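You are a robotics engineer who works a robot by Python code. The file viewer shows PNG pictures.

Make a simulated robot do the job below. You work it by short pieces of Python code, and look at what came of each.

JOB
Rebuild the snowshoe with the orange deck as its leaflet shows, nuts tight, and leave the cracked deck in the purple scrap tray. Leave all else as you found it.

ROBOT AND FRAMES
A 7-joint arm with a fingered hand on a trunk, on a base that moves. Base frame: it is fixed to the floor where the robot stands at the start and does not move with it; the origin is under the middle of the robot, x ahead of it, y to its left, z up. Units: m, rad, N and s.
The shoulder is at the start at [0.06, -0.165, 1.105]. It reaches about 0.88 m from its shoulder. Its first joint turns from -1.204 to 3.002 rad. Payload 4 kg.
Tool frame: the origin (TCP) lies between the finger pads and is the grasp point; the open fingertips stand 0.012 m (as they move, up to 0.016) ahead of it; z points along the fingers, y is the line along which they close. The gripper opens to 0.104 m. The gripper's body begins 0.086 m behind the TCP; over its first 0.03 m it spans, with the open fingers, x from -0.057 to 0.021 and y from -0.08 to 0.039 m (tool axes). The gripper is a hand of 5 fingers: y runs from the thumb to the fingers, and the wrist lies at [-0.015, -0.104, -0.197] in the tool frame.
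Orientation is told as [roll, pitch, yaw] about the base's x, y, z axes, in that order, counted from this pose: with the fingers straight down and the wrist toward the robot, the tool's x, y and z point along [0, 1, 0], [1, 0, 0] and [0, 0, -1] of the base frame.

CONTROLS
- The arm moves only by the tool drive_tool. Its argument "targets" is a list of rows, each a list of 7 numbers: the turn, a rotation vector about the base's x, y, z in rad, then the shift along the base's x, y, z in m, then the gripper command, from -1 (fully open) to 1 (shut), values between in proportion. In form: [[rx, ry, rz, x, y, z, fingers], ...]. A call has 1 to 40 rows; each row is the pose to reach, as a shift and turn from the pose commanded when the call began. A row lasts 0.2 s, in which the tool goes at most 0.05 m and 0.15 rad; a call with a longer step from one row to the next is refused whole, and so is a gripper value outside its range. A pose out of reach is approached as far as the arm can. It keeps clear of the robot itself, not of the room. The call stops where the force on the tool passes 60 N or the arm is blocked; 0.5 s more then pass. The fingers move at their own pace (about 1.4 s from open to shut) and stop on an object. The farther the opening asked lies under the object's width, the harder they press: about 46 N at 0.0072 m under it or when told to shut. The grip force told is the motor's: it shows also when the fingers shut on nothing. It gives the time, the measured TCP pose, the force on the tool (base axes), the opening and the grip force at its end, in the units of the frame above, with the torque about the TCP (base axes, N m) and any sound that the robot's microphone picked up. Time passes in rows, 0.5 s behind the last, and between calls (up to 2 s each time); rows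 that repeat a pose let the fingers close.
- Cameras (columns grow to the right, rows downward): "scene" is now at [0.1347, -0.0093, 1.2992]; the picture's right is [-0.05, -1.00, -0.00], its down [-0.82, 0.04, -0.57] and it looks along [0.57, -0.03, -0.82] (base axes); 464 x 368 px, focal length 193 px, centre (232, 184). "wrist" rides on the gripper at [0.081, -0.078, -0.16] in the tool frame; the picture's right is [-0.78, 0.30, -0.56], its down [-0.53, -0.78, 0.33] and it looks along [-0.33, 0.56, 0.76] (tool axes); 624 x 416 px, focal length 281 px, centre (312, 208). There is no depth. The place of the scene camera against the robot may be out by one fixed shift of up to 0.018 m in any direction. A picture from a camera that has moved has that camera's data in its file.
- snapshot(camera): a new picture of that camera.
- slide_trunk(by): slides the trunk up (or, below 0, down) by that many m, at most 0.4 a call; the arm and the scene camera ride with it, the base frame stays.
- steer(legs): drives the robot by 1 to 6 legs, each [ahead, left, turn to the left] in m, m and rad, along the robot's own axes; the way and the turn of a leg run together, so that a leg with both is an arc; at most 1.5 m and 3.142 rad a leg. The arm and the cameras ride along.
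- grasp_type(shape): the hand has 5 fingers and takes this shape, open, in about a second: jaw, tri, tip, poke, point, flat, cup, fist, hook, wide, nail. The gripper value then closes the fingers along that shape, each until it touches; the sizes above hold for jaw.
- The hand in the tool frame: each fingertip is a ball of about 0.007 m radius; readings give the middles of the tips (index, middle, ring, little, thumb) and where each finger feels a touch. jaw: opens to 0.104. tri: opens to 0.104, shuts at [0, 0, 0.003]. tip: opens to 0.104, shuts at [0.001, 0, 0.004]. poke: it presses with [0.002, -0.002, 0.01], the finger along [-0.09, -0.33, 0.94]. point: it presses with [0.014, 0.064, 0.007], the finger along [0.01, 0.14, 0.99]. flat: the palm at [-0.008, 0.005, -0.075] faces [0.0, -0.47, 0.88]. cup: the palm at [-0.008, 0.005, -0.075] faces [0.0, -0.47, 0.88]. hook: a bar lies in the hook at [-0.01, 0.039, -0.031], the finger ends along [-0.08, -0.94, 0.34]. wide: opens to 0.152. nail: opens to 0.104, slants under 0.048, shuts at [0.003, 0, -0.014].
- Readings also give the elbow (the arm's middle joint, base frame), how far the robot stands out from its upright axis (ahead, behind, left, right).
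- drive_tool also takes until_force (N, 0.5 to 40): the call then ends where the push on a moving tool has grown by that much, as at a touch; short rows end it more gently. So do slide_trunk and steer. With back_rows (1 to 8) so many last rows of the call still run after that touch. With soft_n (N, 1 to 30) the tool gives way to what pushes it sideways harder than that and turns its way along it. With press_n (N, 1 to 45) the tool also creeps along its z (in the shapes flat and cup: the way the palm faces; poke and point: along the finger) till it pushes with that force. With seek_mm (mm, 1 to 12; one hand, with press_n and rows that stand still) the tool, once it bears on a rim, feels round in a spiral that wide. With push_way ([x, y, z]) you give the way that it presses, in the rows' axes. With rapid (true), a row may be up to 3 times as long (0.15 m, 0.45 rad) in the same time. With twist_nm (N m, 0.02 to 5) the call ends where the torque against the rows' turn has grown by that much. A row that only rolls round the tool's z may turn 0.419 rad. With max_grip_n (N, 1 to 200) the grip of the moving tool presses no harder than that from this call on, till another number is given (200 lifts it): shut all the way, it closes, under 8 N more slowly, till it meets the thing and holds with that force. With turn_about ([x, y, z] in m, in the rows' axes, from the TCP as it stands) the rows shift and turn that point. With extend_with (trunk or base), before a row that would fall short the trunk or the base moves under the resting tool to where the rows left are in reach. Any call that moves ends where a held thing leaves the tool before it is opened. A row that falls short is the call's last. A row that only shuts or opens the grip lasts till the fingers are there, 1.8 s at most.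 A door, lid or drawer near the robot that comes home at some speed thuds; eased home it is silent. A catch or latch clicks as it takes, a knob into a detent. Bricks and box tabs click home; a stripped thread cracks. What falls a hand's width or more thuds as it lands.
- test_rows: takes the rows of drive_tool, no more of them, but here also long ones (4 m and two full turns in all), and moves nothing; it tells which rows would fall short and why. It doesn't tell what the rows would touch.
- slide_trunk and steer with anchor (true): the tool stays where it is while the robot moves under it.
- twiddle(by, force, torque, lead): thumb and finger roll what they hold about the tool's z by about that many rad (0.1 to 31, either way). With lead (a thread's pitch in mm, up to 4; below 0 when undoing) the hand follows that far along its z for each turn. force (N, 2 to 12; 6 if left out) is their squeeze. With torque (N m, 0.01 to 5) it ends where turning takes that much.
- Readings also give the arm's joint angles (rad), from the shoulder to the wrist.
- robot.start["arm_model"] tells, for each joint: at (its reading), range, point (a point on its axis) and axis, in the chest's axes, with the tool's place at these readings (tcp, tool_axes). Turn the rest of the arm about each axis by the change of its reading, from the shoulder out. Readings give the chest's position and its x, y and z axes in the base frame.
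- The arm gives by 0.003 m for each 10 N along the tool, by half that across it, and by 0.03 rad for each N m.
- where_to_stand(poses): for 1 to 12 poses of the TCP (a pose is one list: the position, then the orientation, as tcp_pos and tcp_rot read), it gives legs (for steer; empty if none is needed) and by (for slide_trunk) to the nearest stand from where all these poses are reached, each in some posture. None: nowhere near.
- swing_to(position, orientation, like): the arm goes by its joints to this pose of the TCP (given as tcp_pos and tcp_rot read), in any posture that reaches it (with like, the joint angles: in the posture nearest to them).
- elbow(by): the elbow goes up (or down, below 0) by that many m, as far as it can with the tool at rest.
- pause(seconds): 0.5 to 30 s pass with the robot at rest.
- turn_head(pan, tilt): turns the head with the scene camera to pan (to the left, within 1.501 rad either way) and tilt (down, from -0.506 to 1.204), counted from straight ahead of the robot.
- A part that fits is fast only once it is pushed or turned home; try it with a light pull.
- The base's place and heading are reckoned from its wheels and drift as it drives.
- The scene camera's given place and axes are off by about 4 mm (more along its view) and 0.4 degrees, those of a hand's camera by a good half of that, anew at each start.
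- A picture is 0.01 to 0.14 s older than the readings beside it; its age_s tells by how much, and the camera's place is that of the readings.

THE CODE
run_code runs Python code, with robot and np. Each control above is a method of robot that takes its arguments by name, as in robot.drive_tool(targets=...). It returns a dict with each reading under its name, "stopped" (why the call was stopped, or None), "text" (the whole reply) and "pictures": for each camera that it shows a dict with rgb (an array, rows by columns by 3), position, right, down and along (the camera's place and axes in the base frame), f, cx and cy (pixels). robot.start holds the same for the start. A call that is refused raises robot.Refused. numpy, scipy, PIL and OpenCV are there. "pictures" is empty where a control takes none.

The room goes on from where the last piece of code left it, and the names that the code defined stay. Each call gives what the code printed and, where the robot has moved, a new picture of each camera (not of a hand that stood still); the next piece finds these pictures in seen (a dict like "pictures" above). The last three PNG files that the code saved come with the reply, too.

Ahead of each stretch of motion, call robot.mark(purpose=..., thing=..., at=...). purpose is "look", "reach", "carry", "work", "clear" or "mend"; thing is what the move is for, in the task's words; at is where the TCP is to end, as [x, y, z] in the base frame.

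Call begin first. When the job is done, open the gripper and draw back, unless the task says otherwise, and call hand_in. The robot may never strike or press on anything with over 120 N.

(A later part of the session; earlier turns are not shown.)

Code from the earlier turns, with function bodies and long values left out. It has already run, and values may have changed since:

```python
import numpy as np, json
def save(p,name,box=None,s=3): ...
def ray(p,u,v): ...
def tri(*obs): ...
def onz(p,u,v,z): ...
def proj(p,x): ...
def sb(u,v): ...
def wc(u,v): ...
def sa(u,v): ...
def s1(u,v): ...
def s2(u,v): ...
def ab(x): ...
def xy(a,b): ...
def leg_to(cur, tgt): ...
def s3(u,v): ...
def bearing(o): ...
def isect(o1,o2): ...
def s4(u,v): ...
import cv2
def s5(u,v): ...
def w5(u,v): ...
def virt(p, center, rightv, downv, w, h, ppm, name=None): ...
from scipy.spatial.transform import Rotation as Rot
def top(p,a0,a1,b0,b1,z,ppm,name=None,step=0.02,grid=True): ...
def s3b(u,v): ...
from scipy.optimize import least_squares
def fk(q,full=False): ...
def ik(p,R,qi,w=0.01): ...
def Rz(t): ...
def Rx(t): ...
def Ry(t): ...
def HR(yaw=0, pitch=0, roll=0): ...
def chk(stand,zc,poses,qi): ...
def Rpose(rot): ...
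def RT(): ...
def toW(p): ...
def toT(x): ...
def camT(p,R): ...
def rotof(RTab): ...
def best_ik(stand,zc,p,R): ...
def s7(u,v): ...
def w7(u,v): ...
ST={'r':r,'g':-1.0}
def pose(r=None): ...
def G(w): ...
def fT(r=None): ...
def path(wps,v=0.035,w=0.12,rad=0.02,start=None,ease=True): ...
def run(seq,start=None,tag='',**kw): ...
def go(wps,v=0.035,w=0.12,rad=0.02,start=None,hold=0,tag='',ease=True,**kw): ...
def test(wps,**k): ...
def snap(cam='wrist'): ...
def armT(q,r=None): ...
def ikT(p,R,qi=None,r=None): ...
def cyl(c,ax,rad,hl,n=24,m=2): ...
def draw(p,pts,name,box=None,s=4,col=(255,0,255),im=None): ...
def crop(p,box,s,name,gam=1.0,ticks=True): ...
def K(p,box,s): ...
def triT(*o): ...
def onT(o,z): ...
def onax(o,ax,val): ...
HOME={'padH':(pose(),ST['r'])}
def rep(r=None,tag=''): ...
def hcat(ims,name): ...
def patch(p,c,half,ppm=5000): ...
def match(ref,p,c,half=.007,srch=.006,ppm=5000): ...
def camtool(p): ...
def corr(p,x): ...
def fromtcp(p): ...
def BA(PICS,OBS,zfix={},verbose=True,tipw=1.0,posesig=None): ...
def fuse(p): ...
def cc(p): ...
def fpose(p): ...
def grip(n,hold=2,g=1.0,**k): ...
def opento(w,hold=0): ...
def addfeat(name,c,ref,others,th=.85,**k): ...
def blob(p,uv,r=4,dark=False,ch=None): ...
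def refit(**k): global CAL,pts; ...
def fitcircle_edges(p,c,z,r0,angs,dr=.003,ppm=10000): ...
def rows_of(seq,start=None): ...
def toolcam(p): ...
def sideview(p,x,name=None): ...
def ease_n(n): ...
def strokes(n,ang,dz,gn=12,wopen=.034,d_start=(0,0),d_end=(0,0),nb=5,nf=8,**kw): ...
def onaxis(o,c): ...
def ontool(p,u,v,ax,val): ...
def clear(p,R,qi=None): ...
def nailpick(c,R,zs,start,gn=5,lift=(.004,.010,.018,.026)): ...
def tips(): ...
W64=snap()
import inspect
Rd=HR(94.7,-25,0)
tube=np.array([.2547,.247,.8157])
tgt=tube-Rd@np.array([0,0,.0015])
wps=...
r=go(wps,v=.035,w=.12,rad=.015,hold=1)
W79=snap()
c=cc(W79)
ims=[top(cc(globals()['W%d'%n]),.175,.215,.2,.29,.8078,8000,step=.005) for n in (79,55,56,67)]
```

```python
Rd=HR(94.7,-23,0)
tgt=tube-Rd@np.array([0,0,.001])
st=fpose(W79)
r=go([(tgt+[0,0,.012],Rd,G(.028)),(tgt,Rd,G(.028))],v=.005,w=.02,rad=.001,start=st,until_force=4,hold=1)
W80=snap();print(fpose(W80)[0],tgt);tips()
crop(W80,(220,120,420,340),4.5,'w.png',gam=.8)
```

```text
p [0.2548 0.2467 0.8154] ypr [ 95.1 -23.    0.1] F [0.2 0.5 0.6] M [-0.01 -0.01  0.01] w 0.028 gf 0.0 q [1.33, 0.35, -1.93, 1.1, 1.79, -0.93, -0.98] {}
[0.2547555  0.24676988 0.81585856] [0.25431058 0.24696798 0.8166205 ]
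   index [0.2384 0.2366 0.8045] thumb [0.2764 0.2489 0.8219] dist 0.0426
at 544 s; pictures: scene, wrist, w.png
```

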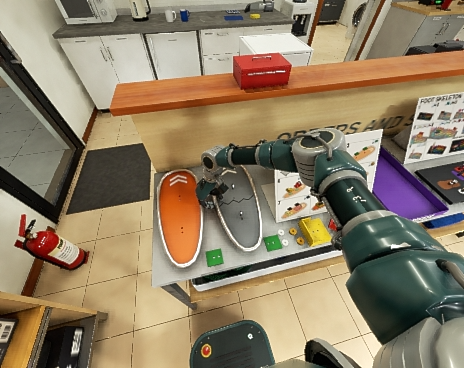

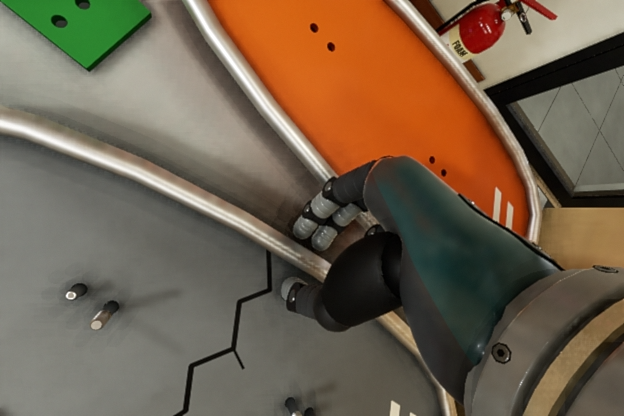

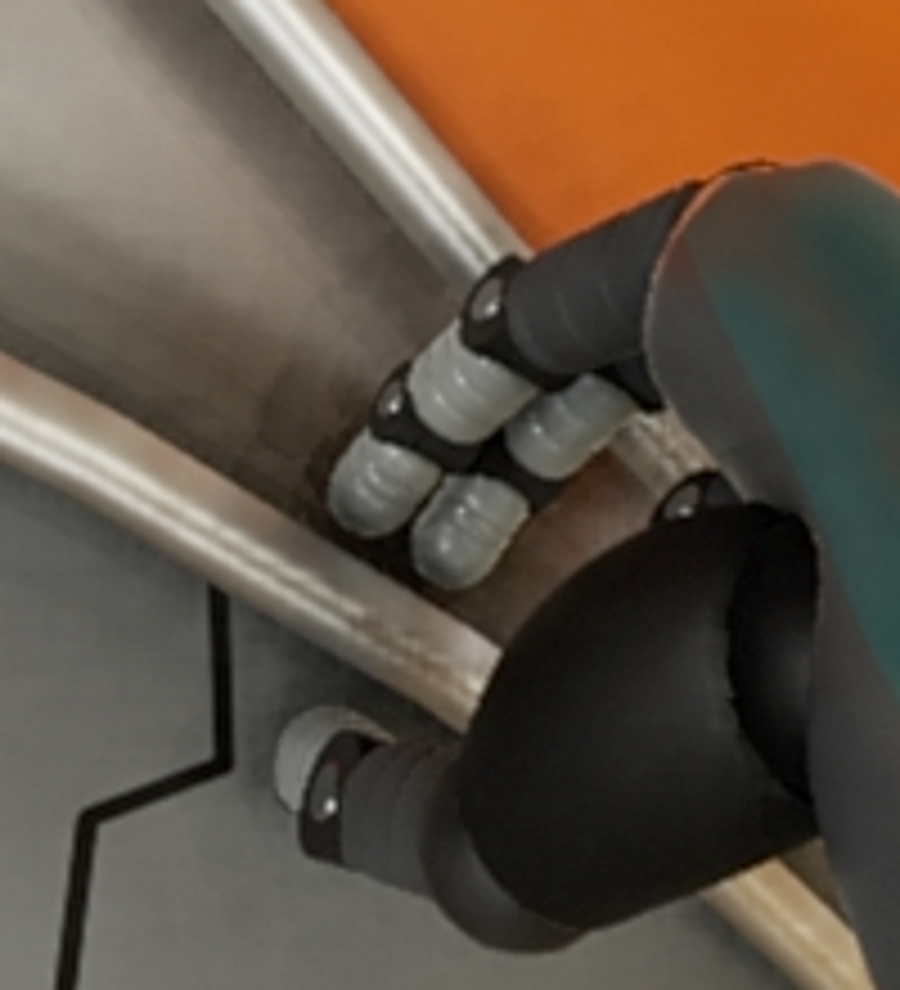

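```python
grip(45,hold=3);tips();print(ST['r']['fingertips'])
W81=snap();HOME['deck']=(pose(),ST['r']);print(fpose(W81)[0])
robot.mark(purpose='carry',thing='cracked deck',at=toW([.94,.245,.81]).tolist())
p,R=pose()
r=run([(p+[0,0,z],R,1.) for z in (.002,.005,.009,.013,.013,.013,.013)],until_force=12);tips()
W82=snap();print(fpose(W82)[0])
hcat([crop(W81,(0,100,440,416),2,None,gam=.8),crop(W82,(0,100,440,416),2,None,gam=.8)],'w.png')
```

```text
grip p [0.2548 0.2466 0.8157] ypr [ 95.1 -23.    0.1] F [ 1.2 -0.1  0.9] M [ 0.01 -0.01 -0.01] w 0.0048 gf 44.5 q [1.33, 0.35, -1.93, 1.1, 1.79, -0.93, -0.98] {'mean force': [-0.2, -0.03, 0.72], 'touch': [[0.0095, 0.007, 0.0032], [-0.0088, 0.007, 0.0038], None, None, [-0.0004, -0.0072, 0.0027]]}
   index [0.2474 0.2368 0.807 ] thumb [0.2652 0.2471 0.8187] dist 0.0217
[[0.0091, 0.011, 0.0048], [-0.0078, 0.0111, 0.0038], [-0.0256, -0.0064, -0.0619], [-0.0362, -0.0077, -0.067], [0.0004, -0.0107, 0.0013]]
[0.25473006 0.24670001 0.81615098]
 p [0.2544 0.2479 0.8282] ypr [ 95.1 -22.8   0.1] F [ 1.  -0.1 -2.4] M [0.01 0.11 0.01] w 0.0039 gf 45.3 q [1.35, 0.36, -1.92, 1.13, 1.79, -0.94, -0.96] {'mean force': [0.31, 0.03, -1.9], 'touch': [[0.0095, 0.0065, 0.0035], [-0.0086, 0.0056, 0.0028], None, None, [0.0, -0.008, 0.0032]]}
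   index [0.2479 0.2387 0.8208] thumb [0.2665 0.2488 0.8301] dist 0.0215
[0.25447612 0.24808942 0.82819113]
at 548 s; pictures: scene, wrist, w.png
```

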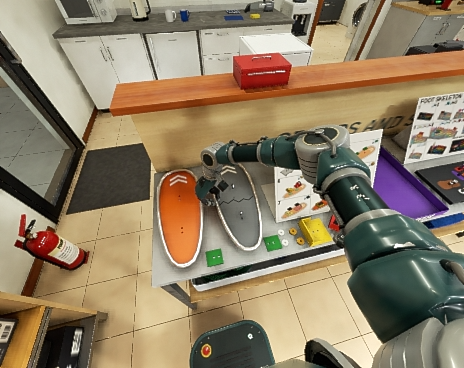

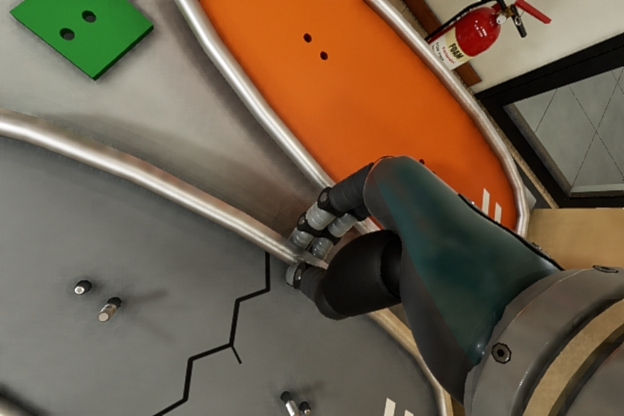

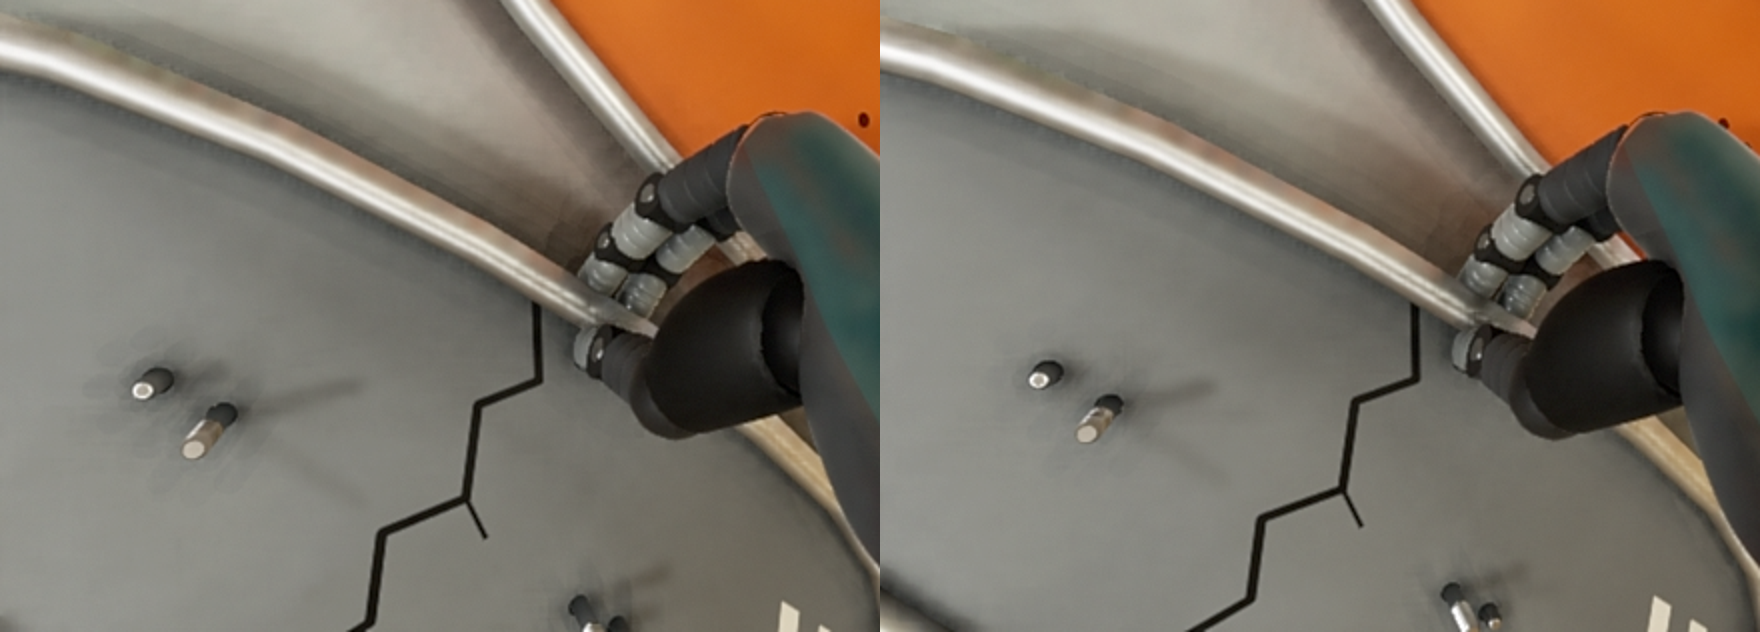

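```python
def track(pa,pb,uvs,h=7,srch=14,guess=None):
    A=cv2.cvtColor(np.asarray(pa['rgb']).astype('uint8'),cv2.COLOR_RGB2GRAY);B=cv2.cvtColor(np.asarray(pb['rgb']).astype('uint8'),cv2.COLOR_RGB2GRAY)
    s=4;A=cv2.resize(A,None,fx=s,fy=s,interpolation=cv2.INTER_CUBIC);B=cv2.resize(B,None,fx=s,fy=s,interpolation=cv2.INTER_CUBIC)
    pad=200;A=cv2.copyMakeBorder(A,pad,pad,pad,pad,cv2.BORDER_REPLICATE);B=cv2.copyMakeBorder(B,pad,pad,pad,pad,cv2.BORDER_REPLICATE);out=[]
    for i,(u,v) in enumerate(uvs):
        U,V=int(round(u*s))+pad,int(round(v*s))+pad;T=A[V-h*s:V+h*s,U-h*s:U+h*s]
        g=(u,v) if guess is None else guess[i];U2,V2=int(round(g[0]*s))+pad,int(round(g[1]*s))+pad
        m=(h+srch)*s;Sx=B[V2-m:V2+m,U2-m:U2+m];res=cv2.matchTemplate(Sx,T,cv2.TM_CCOEFF_NORMED);_,mx,_,loc=cv2.minMaxLoc(res)
        out.append((u+(U2-m+loc[0]+h*s-U)/s,v+(V2-m+loc[1]+h*s-V)/s,mx))
    return np.array(out)
def pnp(pic,X,uv,c0,x0=None,prior=None):
    # rigid move (rotation about c0, table frame) of model points X that fits the pixels
    c=cc(pic)
    def f(x):
        Y=(X-c0)@Rot.from_rotvec(x[:3]).as_matrix().T+c0+x[3:]
        r=np.concatenate([proj(c,toW(y))-w for y,w in zip(Y,uv)])
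        return r if prior is None else np.r_[r,prior(x)]
    s=least_squares(f,np.zeros(6) if x0 is None else x0,loss='soft_l1',f_scale=.5,x_scale=[1,1,1,.1,.1,.1]);return s.x,np.std(s.fun)
uvA=[(269.5,289),(238.5,302),(232.5,348),(191,365),(186,410),(242,367),(394,400)]
XO=np.array([onT((cc(W81),*w),.8128) for w in uvA]);print(XO)
t=track(W81,W82,uvA);print(t.round(2))
x,e=pnp(W82,XO,t[:,:2],tube,prior=lambda x:(x[3:]-(fpose(W82)[0]-fpose(W81)[0]))/.001);print(np.degrees(x[:3]).round(2),x[3:].round(4),e)
```

```text
[[0.2844 0.2377 0.8128]
 [0.3014 0.2252 0.8128]
 [0.3265 0.2396 0.8128]
 [0.3455 0.2236 0.8128]
 [0.368  0.2373 0.8128]
 [0.3336 0.2524 0.8128]
 [0.303  0.3816 0.8128]]
[[268.25 288.25   0.99]
 [237.25 300.25   0.99]
 [230.75 343.25   0.99]
 [190.75 358.     0.99]
 [186.25 398.     0.98]
 [239.75 361.25   0.99]
 [389.75 397.     1.  ]]
[-0.11  5.69 -0.06] [0.0005 0.0015 0.0121] 0.2114505226812838
at 548 s; pictures: none, as the robot has not moved
```

```python
p,R=pose();R2=Ry(np.radians(-7))@R
r=go([(p+[0,-.0007,.006],R2,None)],v=.003,w=.03,rad=.001,hold=3,until_force=8);tips()
W83=snap();print(fpose(W83)[0])
def deckpose(W,ref=None,X=None,uv=None,c0=None,g=None):
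    ref=ref or W81;X=XO if X is None else X;uv=uv or uvA;c0=tube if c0 is None else c0
    t=track(ref,W,uv,guess=g,srch=22);ok=t[:,2]>.85
    x,e=pnp(W,X[ok],t[ok,:2],c0,prior=lambda x:(x[3:]-(fpose(W)[0]-fpose(ref)[0]))/.001);print('deck rot',np.degrees(x[:3]).round(2),'shift',x[3:].round(4),round(e,2),ok.sum());return x
deckpose(W83)
hcat([crop(W82,(0,100,440,416),2,None,gam=.8),crop(W83,(0,100,440,416),2,None,gam=.8)],'w.png')
```

```text
p [0.2538 0.2456 0.8333] ypr [ 95.2 -29.3   1. ] F [ 1.1  1.2 -3. ] M [0.   0.22 0.  ] w 0.0033 gf 45.3 q [1.41, 0.3, -2.01, 1.13, 1.76, -0.98, -0.86] {'mean force': [0.04, 0.54, -2.39], 'touch': [[0.008, 0.006, 0.0035], [-0.0079, 0.0059, 0.003], None, None, [-0.0003, -0.0091, 0.0024]]}
   index [0.2478 0.2379 0.826 ] thumb [0.2663 0.2468 0.8372] dist 0.0222
[0.25334016 0.24566279 0.83407144]
deck rot [-0.25  7.88 -0.08] shift [-0.0001 -0.0008  0.018 ] 0.48 6
at 550 s; pictures: scene, wrist, w.png
```

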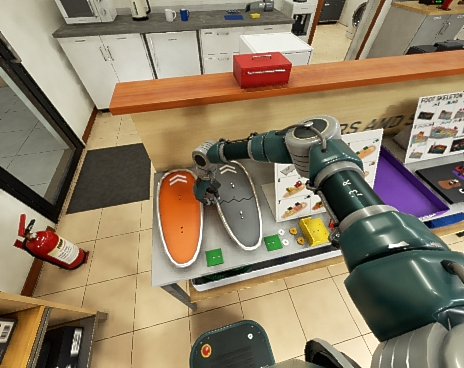

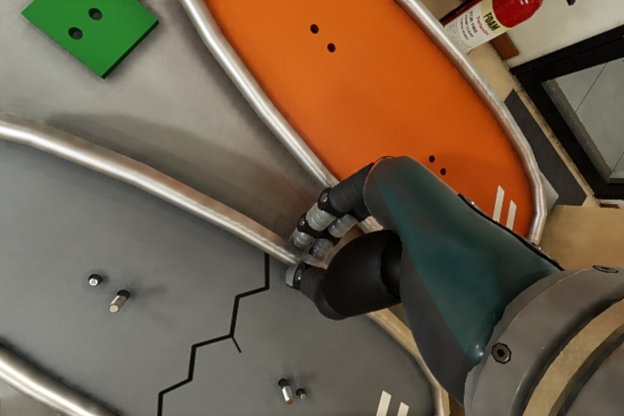

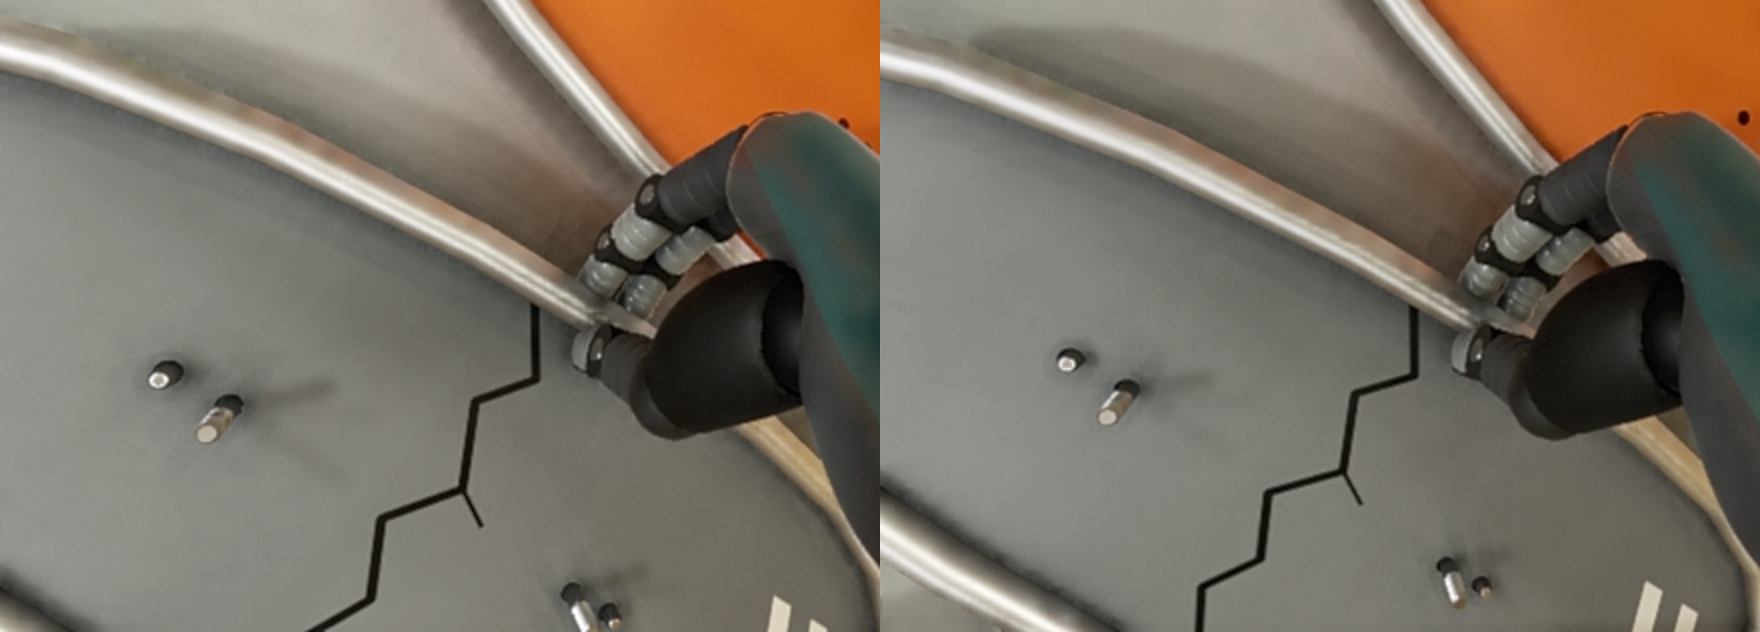

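```python
W84=snap();deckpose(W84)
p,R=pose();R2=Ry(np.radians(-6))@R
r=go([(p+[0.0003,0.0008,.003],R2,None),(p+[0.0003,0.0008,.010],R2,None)],v=.003,w=.03,rad=.001,hold=3,until_force=6);tips()
W85=snap();print(fpose(W85)[0])
deckpose(W85)
hcat([crop(W84,(0,100,440,416),2,None,gam=.8),crop(W85,(0,100,440,416),2,None,gam=.8)],'w.png')
```

```text
deck rot [-0.25  7.88 -0.08] shift [-0.0001 -0.0008  0.018 ] 0.48 6
 p [0.2509 0.246  0.8471] ypr [ 95.7 -35.5   1.4] F [-6.  -0.6 -0.2] M [-0.01 -0.01  0.01] w 0.0032 gf 45.2 q [1.44, 0.24, -2.05, 1.11, 1.72, -1.06, -0.79] {'stopped': "stopped in row 10: the force on the tool changed by as much as was asked; the commanded pose now lies on the row's line, as far along as the tool got", 'mean force': [-5.62, -0.39, 0.63]}
   index [0.2509 0.2383 0.8454] thumb [0.2365 0.2436 0.8458] dist -0.011
[0.25041143 0.24595833 0.84686617]
deck rot [ -6.71 -14.41  -1.4 ] shift [-0.0037 -0.0053  0.0308] 6.51 5
at 552 s; pictures: scene, wrist, w.png
```

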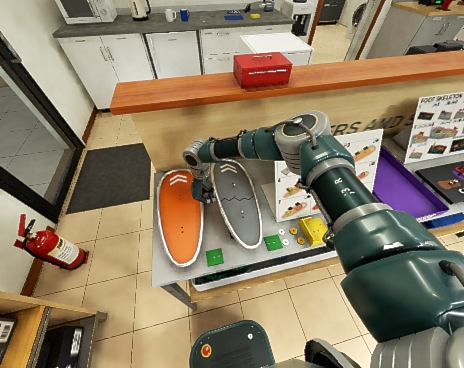

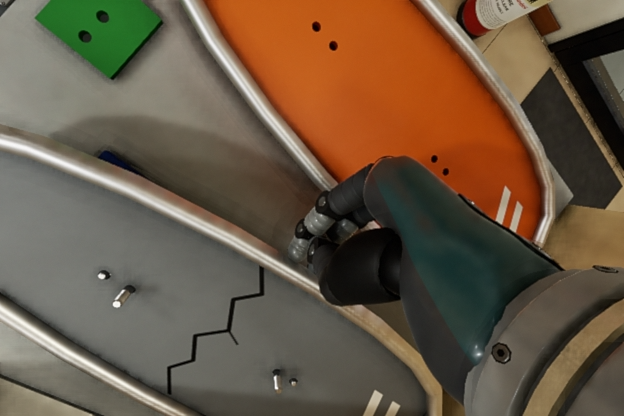

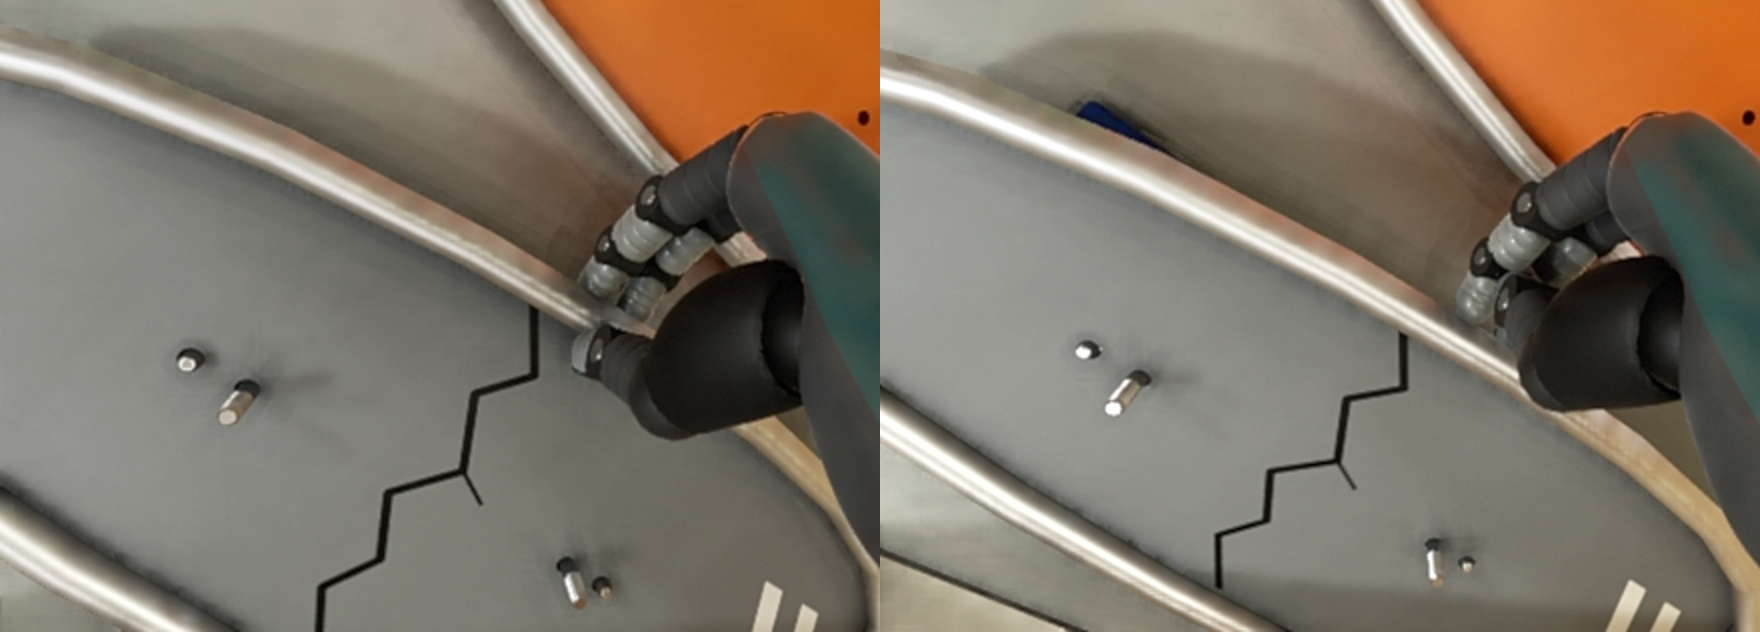

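```python
print(ST['r']['text'])
W86=snap();S86=snap('scene')
g=[(263,293),(232,299),(229,330),(194,336),(192,360),(238,345),(374,402)]
t=track(W84,W86,[(267.5,288),(236.5,296.5),(231.5,335),(193,346),(190,379),(241,352),(383,399)],guess=g,srch=5,h=5);print(t.round(2))
crop(W86,(130,180,430,416),4,'w.png',gam=.8)
crop(S86,(140,130,300,280),6,'s.png')
```

```text
time_s: 552.2
tcp_pos: [0.6106, -0.0727, 0.8471]
tcp_rot: [0.025, 0.62, -2.886]
ft_force: [-5.8, -1.5, -0.2]
mean force: [-5.62, -0.39, 0.63]
moment: [-0.01, -0.01, 0.01]
width: 0.0032
grip_force: 45.2
shape: tri
fingertips: [[0.0076, 0.0016, 0.0011], [-0.0095, -0.0002, -0.0007], [-0.025, -0.0041, -0.065], [-0.0369, -0.0064, -0.0699], [0.0012, 0.0126, -0.0074]]
joint angles: [1.442, 0.239, -2.046, 1.108, 1.723, -1.059, -0.791]
elbow: [0.8076, -0.2271, 1.2234]
joints allow a turn about the tool's z of: [3.142, -0.698]
trunk travel left (down, up): [-0.769, 0.141]
robot x, y, heading: [0.6471, -0.6468, 1.732]
stands out: [0.644, 0.24, 0.24, 0.309]
chest position: [0.6479, -0.6423, 1.2744]
chest axes: [[-0.1645, 0.9864, -0.0032], [-0.9864, -0.1645, 0.0005], [0.0, 0.0032, 1.0]]
head pan, tilt: [-0.248, 0.901]
stopped in row 10: the force on the tool changed by as much as was asked; the commanded pose now lies on the row's line, as far along as the tool got
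[[262.25 294.     0.99]
 [232.25 299.5    0.99]
 [228.75 329.5    0.98]
 [194.   335.75   0.98]
 [193.   359.25   0.97]
 [237.75 344.25   0.99]
 [372.   401.25   0.96]]
at 552 s; pictures: w.png, s.png
```

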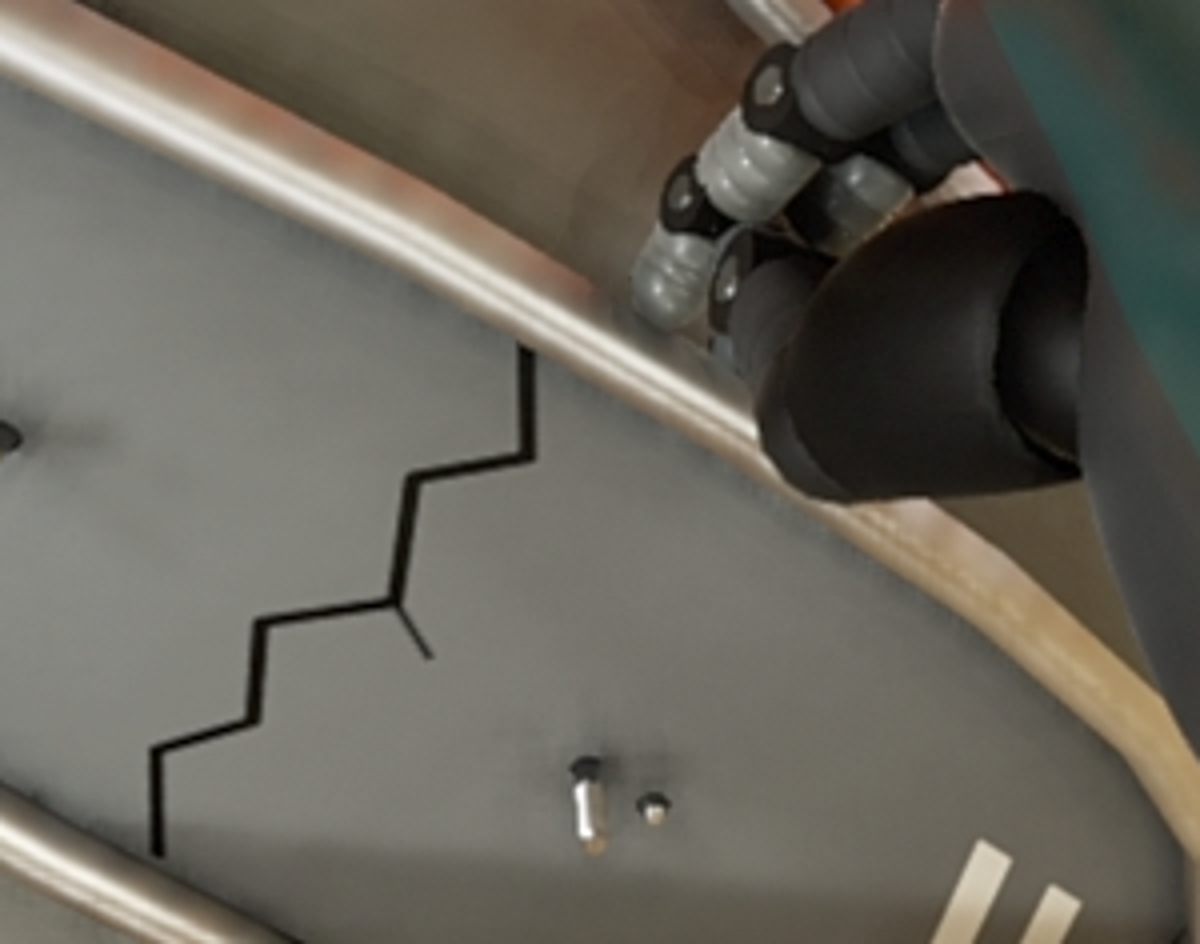

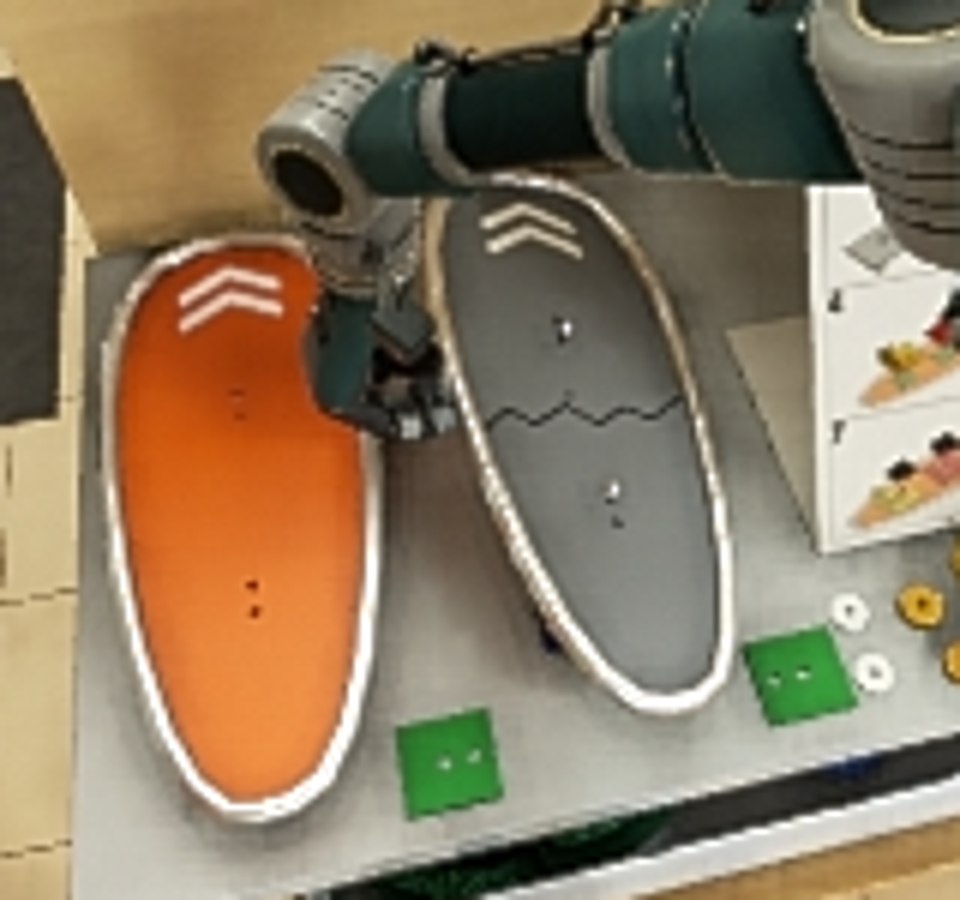

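```python
def hole_prior(x,c0=tube):
    H=np.array([[.3371,.1692,.811],[.3385,.2983,.812]]);Y=(H-c0)@Rot.from_rotvec(x[:3]).as_matrix().T+c0+x[3:]
    return ((Y-H)[:,:2]/.003).ravel()
x,e=pnp(W86,XO,t[:,:2],tube,prior=hole_prior);print(np.degrees(x[:3]).round(2),x[3:].round(4),e)
H=np.array([[.3371,.1692,.8128],[.3385,.2983,.8128],[.2547,.247,.8157],[.4212,.247,.8157]]);print(((H-tube)@Rot.from_rotvec(x[:3]).as_matrix().T+tube+x[3:]).round(4))
for W in (W79,W80,W81,W82,W83,W86):
    c=cc(W);print([proj(c,toW(q)).round(1).tolist() for q in ([.3375,.1685,.8355],[.3385,.2983,.837],[.3367,.1513,.821])])
ims=[]
for W in (W79,W81,W82,W83,W86):
    c=cc(W);ims.append(top(c,.32,.36,.14,.2,.8355,7000,step=.005))
hcat(ims,'t.png')
tips()
```

```text
[ 3.06 15.72 -2.57] [0.009  0.0046 0.0303] 1.291020811251026
[[0.3381 0.1711 0.8172]
 [0.3461 0.2999 0.8228]
 [0.2637 0.2516 0.846 ]
 [0.4238 0.2455 0.8007]]
[[114.8, 308.6], [291.9, 400.9], [94.4, 284.2]]
[[100.4, 323.7], [304.6, 427.5], [77.0, 294.9]]
[[100.7, 323.5], [304.5, 427.2], [77.3, 294.8]]
[[104.6, 313.6], [295.7, 413.7], [82.6, 287.4]]
[[116.0, 308.4], [290.8, 401.4], [97.3, 282.7]]
[[125.5, 294.8], [281.7, 381.6], [110.0, 270.6]]
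   index [0.2509 0.2383 0.8454] thumb [0.2365 0.2436 0.8458] dist -0.011
at 552 s; pictures: t.png
```

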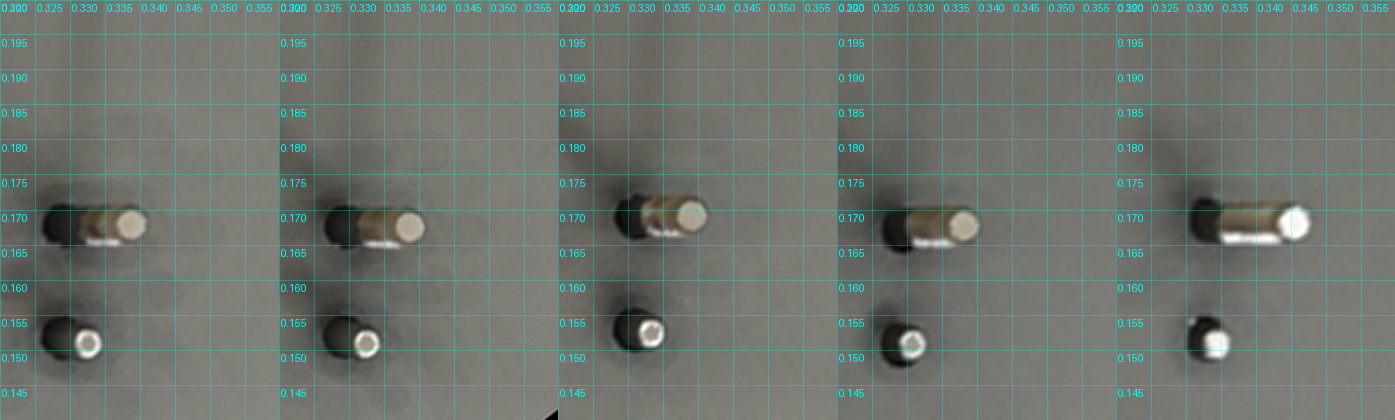

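```python
X2=np.r_[XO,[[.3367,.1513,.8125],[.3371,.1692,.8125],[.3385,.2983,.8135],[.3388,.316,.8135]]]
uv2=np.r_[t[:,:2],[[103.8,274.5],[129.8,289],[276.5,372],[293.3,381]]]
x,e=pnp(W86,X2,uv2,tube);print(np.degrees(x[:3]).round(2),x[3:].round(4),e)
print(((H-tube)@Rot.from_rotvec(x[:3]).as_matrix().T+tube+x[3:]).round(4))
Y=(X2-tube)@Rot.from_rotvec(x[:3]).as_matrix().T+tube+x[3:];print(np.round([proj(cc(W86),toW(y))-w for y,w in zip(Y,uv2)],1).tolist())
crop(W86,(60,130,200,330),5,'w.png',gam=.8)
```

```text
[-1.44 17.64 -1.07] [0.006  0.0013 0.0385] 2.7353780564572125
[[0.3372 0.1686 0.8286]
 [0.3404 0.2976 0.8246]
 [0.2607 0.2483 0.8542]
 [0.4193 0.2446 0.8037]]
[[0.3, 0.2], [0.4, 0.2], [-1.4, 0.4], [-0.6, -1.2], [-1.5, -0.1], [-2.3, -1.2], [3.3, -12.2], [0.3, 0.0], [0.3, 0.2], [0.7, 0.4], [-0.3, 0.3]]
at 552 s; pictures: w.png
```

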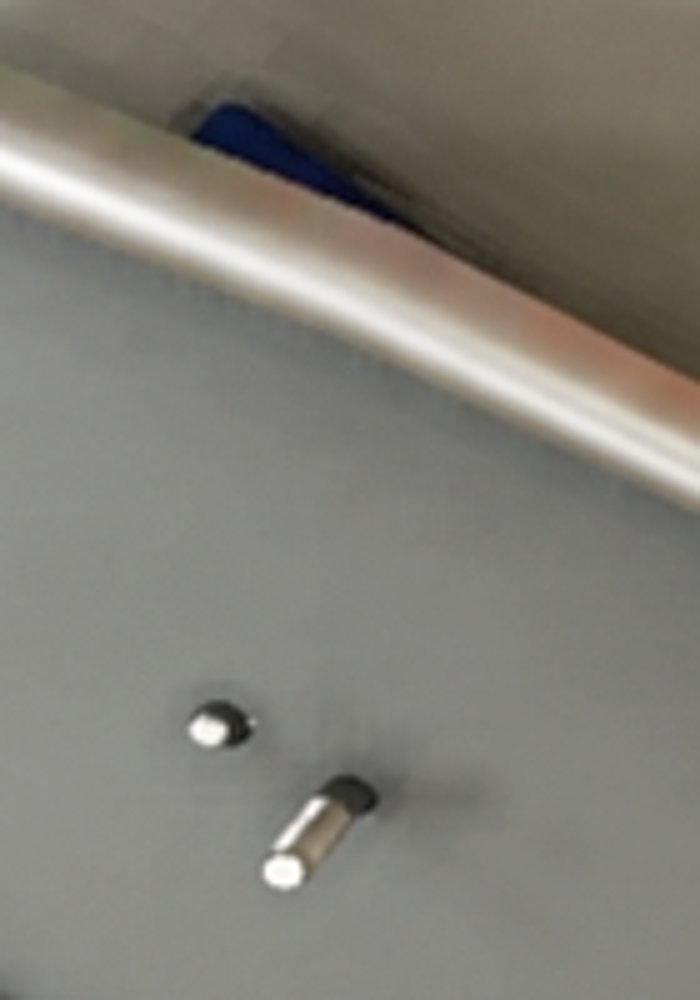

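```python
robot.mark(purpose='mend',thing='cracked deck',at=toW([.240,.246,.812]).tolist())
p,R=pose()
r=go([(p+[-.004,0,-.016],HR(95,-28,.5),None),(p+[-.010,0,-.033],HR(94.7,-20,0),None)],v=.004,w=.03,rad=.004,hold=2,until_force=8);tips();print(ST['r']['fingertips'])
W87=snap();print(fpose(W87)[0])
ims=[top(cc(W),.32,.36,.14,.2,.8355,7000,step=.005) for W in (W81,W87)]
hcat(ims,'t.png')
crop(W87,(0,100,440,416),3,'w.png',gam=.8)
```

```text
p [0.2401 0.2465 0.8135] ypr [ 94.8 -19.9   0.2] F [-5.8 -1.1  1. ] M [ 0.04 -0.05  0.1 ] w 0.0 gf 45.0 q [1.31, 0.35, -1.9, 1.09, 1.82, -0.91, -1.0] {'mean force': [-5.54, -1.69, 0.21], 'touch': [None, [-0.0069, 0.0017, -0.0051], None, None, None]}
   index [0.241  0.2372 0.8114] thumb [0.2251 0.2441 0.8154] dist -0.013
[[0.0093, 0.0006, 0.002], [-0.0101, -0.0057, -0.003], [-0.025, -0.0041, -0.065], [-0.0369, -0.0064, -0.0699], [0.0011, 0.0136, -0.0069]]
[0.2395116  0.24649013 0.81343949]
at 555 s; pictures: scene, wrist, t.png, w.png
```

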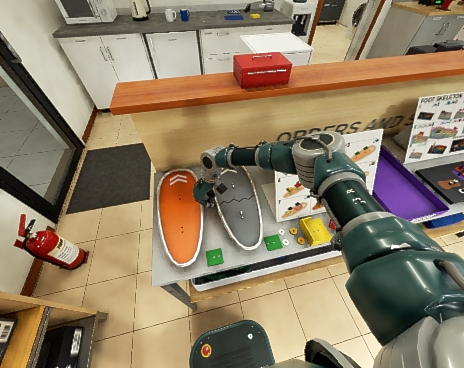

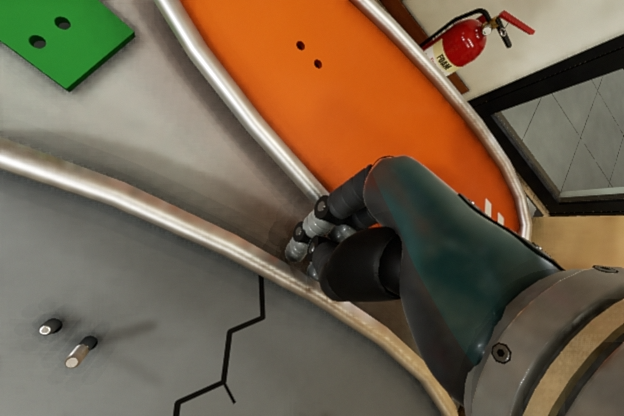

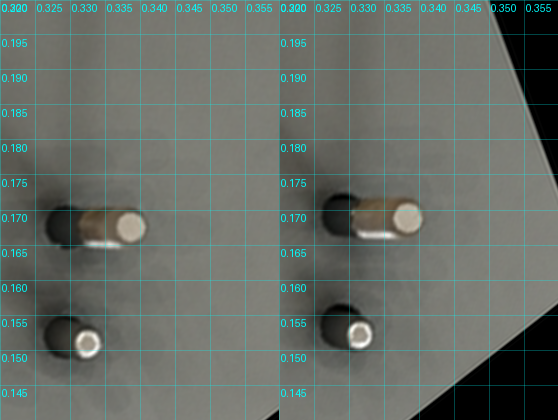

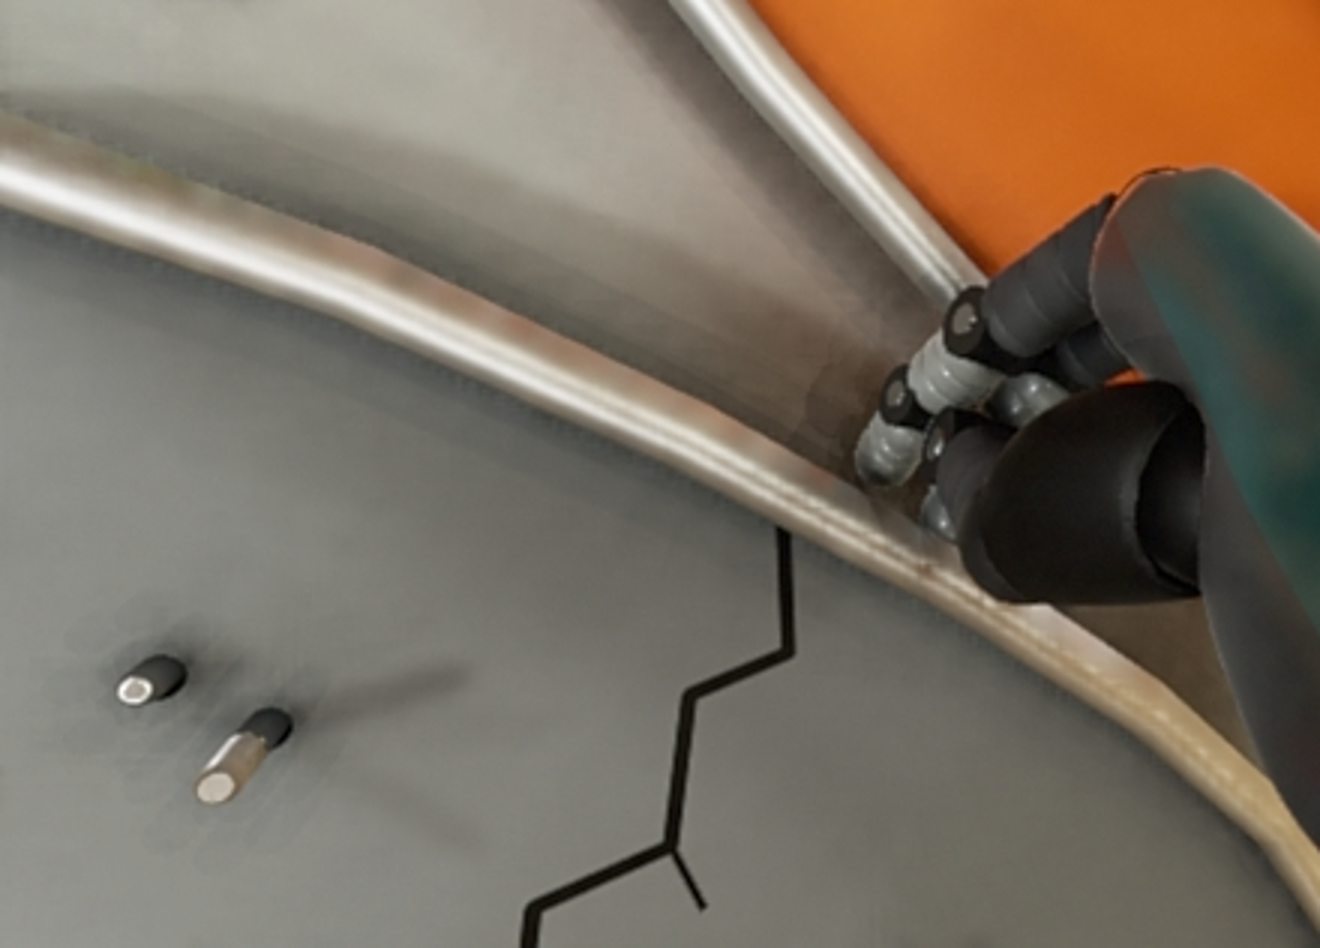

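```python
for nm,p_,R_ in [('old',[.338,.253,.81],HR(-90,0,4)),('oldhi',[.338,.253,.865],HR(-90,0,4)),('mid',[.29,.21,.87],HR(0,-8,2)),('mid2',[.25,.235,.865],HR(60,-15,0)),('orange',[.112,.257,.802],HR(-90,0,4)),('orangehi',[.112,.257,.86],HR(-90,0,4)),('carry',[.338,.12,.95],HR(-90,0,4)),('carry2',[.338,.05,.95],HR(-90,0,4)),('carry3',[.338,.1,1.0],HR(-90,0,4))]:
    print(nm,clear(p_,R_))
print(onT((cc(W86),103,151),.795),onT((cc(W86),103,151),.783))
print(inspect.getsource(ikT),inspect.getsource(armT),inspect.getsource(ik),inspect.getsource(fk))
```

```text
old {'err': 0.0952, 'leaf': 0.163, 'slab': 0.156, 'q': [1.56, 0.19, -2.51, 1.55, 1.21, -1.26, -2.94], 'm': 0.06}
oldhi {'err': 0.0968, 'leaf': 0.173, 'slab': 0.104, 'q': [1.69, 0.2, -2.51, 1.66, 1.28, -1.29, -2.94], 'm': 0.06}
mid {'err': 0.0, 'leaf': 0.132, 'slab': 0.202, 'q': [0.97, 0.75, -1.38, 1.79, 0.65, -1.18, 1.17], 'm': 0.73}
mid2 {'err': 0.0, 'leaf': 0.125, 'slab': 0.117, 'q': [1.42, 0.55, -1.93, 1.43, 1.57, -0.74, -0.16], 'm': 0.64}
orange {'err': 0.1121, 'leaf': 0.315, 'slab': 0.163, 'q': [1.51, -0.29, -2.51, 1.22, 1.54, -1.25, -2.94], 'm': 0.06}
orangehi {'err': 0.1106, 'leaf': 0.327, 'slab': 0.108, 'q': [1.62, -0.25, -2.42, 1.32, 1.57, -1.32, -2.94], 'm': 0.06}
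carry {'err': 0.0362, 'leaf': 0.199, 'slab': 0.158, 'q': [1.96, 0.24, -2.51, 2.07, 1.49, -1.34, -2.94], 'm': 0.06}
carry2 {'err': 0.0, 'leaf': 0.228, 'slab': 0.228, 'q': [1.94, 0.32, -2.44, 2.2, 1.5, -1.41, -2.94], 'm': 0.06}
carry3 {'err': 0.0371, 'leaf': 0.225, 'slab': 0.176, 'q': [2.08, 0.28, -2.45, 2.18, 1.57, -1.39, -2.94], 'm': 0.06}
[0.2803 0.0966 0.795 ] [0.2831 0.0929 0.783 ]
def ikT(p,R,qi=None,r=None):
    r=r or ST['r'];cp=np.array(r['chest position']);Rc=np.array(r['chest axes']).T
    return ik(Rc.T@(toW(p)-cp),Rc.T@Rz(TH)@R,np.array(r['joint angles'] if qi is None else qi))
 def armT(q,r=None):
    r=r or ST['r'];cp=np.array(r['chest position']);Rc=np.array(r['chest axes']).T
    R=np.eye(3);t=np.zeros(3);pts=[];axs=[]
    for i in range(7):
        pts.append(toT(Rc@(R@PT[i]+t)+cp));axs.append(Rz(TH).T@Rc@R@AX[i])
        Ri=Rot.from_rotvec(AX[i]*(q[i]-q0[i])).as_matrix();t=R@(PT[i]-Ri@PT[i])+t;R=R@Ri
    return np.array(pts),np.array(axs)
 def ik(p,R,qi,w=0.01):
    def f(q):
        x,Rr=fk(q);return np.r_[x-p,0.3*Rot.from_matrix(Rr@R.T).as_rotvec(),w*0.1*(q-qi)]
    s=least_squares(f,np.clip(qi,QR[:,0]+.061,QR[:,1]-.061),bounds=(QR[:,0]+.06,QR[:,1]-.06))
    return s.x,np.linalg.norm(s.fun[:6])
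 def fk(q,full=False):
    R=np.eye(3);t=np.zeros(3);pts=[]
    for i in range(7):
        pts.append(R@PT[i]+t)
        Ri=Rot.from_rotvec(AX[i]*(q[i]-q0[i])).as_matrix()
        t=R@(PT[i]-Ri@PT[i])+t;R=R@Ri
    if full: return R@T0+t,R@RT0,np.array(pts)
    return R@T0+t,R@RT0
at 555 s; pictures: none, as the robot has not moved
```

```python
QM=[1.04,0.22,-1.46,0.9,0.62,-1.67,2.39]
for nm,p_,R_ in [('old',[.338,.253,.81],HR(-90,0,4)),('oldhi',[.338,.253,.865],HR(-90,0,4)),('orange',[.112,.257,.802],HR(-90,0,4)),('orangehi',[.112,.257,.86],HR(-90,0,4)),('carry',[.338,.12,.95],HR(-90,0,4)),('carry2',[.338,.05,.95],HR(-90,0,4)),('carry3',[.338,.1,1.0],HR(-90,0,4))]:
    print(nm,clear(p_,R_,QM))
p,R=pose()
Rw4=HR(-90.6,0,4)
robot.mark(purpose='mend',thing='cracked deck',at=toW([.338,.254,.85]).tolist())
run([(p+[-.004,0,0],R,1.),(p+[-.008,0,.001],R,1.),(p+[-.009,0,.008],R,1.),(p+[-.009,0,.02],R,1.)])
wps=[([.236,.243,.86],HR(88,-18,0),G(.03)),([.29,.22,.868],HR(0,-7,2),G(.07)),([.338,.254,.855],Rw4,G(.10))]
test(wps,v=.035,w=.135)
r=go(wps,v=.035,w=.135,rad=.015)
r=robot.grasp_type(shape='wide');ST['r']=r;ST['g']=-1;rep();print(r['fingertips'])
W88=snap();print(fpose(W88)[0])
crop(W88,(0,0,624,416),2,'w.png',gam=.8)
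```

```text
old {'err': 0.0, 'leaf': 0.14, 'slab': 0.156, 'q': [1.0, 0.35, -1.44, 1.18, 0.64, -1.77, 2.48], 'm': 0.24}
oldhi {'err': 0.0, 'leaf': 0.147, 'slab': 0.104, 'q': [1.06, 0.4, -1.41, 1.32, 0.69, -1.89, 2.48], 'm': 0.12}
orange {'err': 0.0092, 'leaf': 0.306, 'slab': 0.163, 'q': [1.06, -0.34, -1.57, 0.43, 0.74, -1.66, 2.5], 'm': 0.06}
orangehi {'err': 0.0, 'leaf': 0.29, 'slab': 0.108, 'q': [1.11, -0.29, -1.43, 0.6, 0.65, -1.83, 2.5], 'm': 0.11}
carry {'err': 0.0104, 'leaf': 0.199, 'slab': 0.158, 'q': [1.41, 0.63, -1.78, 1.96, 1.15, -1.95, 2.94], 'm': 0.06}
carry2 {'err': 0.0462, 'leaf': 0.213, 'slab': 0.228, 'q': [1.35, 0.76, -1.75, 2.15, 1.13, -1.95, 2.94], 'm': 0.06}
carry3 {'err': 0.0236, 'leaf': 0.22, 'slab': 0.176, 'q': [1.58, 0.67, -1.82, 2.06, 1.31, -1.95, 2.94], 'm': 0.06}
 p [0.2345 0.2464 0.8312] ypr [ 94.6 -20.    0.2] F [ 0.3 -0.  -0.2] M [0.01 0.01 0.01] w 0.0 gf 45.4 q [1.35, 0.35, -1.92, 1.13, 1.82, -0.92, -0.96] {}
every row is in reach
fingertips at the last pose, as now bent (base frame): [[0.695, -0.043, 0.855], [0.688, -0.063, 0.86], [0.696, -0.081, 0.919], [0.695, -0.093, 0.924], [0.71, -0.049, 0.864]]
 p [0.338  0.2545 0.8561] ypr [-90.9   0.1   4. ] F [-0.1  0.6 -0.5] M [-0.02 -0.01  0.01] w 0.0979 gf 0.1 q [1.23, 0.39, -1.71, 1.29, 0.93, -1.75, 2.61] {}
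 p [0.3379 0.2546 0.8562] ypr [-90.6   0.    3.9] F [ 0.3 -0.1 -0.1] M [0.   0.   0.04] w 0.151 gf 0.0 q [1.23, 0.39, -1.71, 1.29, 0.93, -1.75, 2.61] {}
[[0.0056, 0.0825, -0.0143], [-0.0112, 0.081, -0.0113], [-0.03, 0.075, -0.0123], [-0.0479, 0.0691, -0.0292], [0.0007, -0.0838, -0.015]]
[0.3372713  0.25437707 0.85556676]
at 563 s; pictures: scene, wrist, w.png
```

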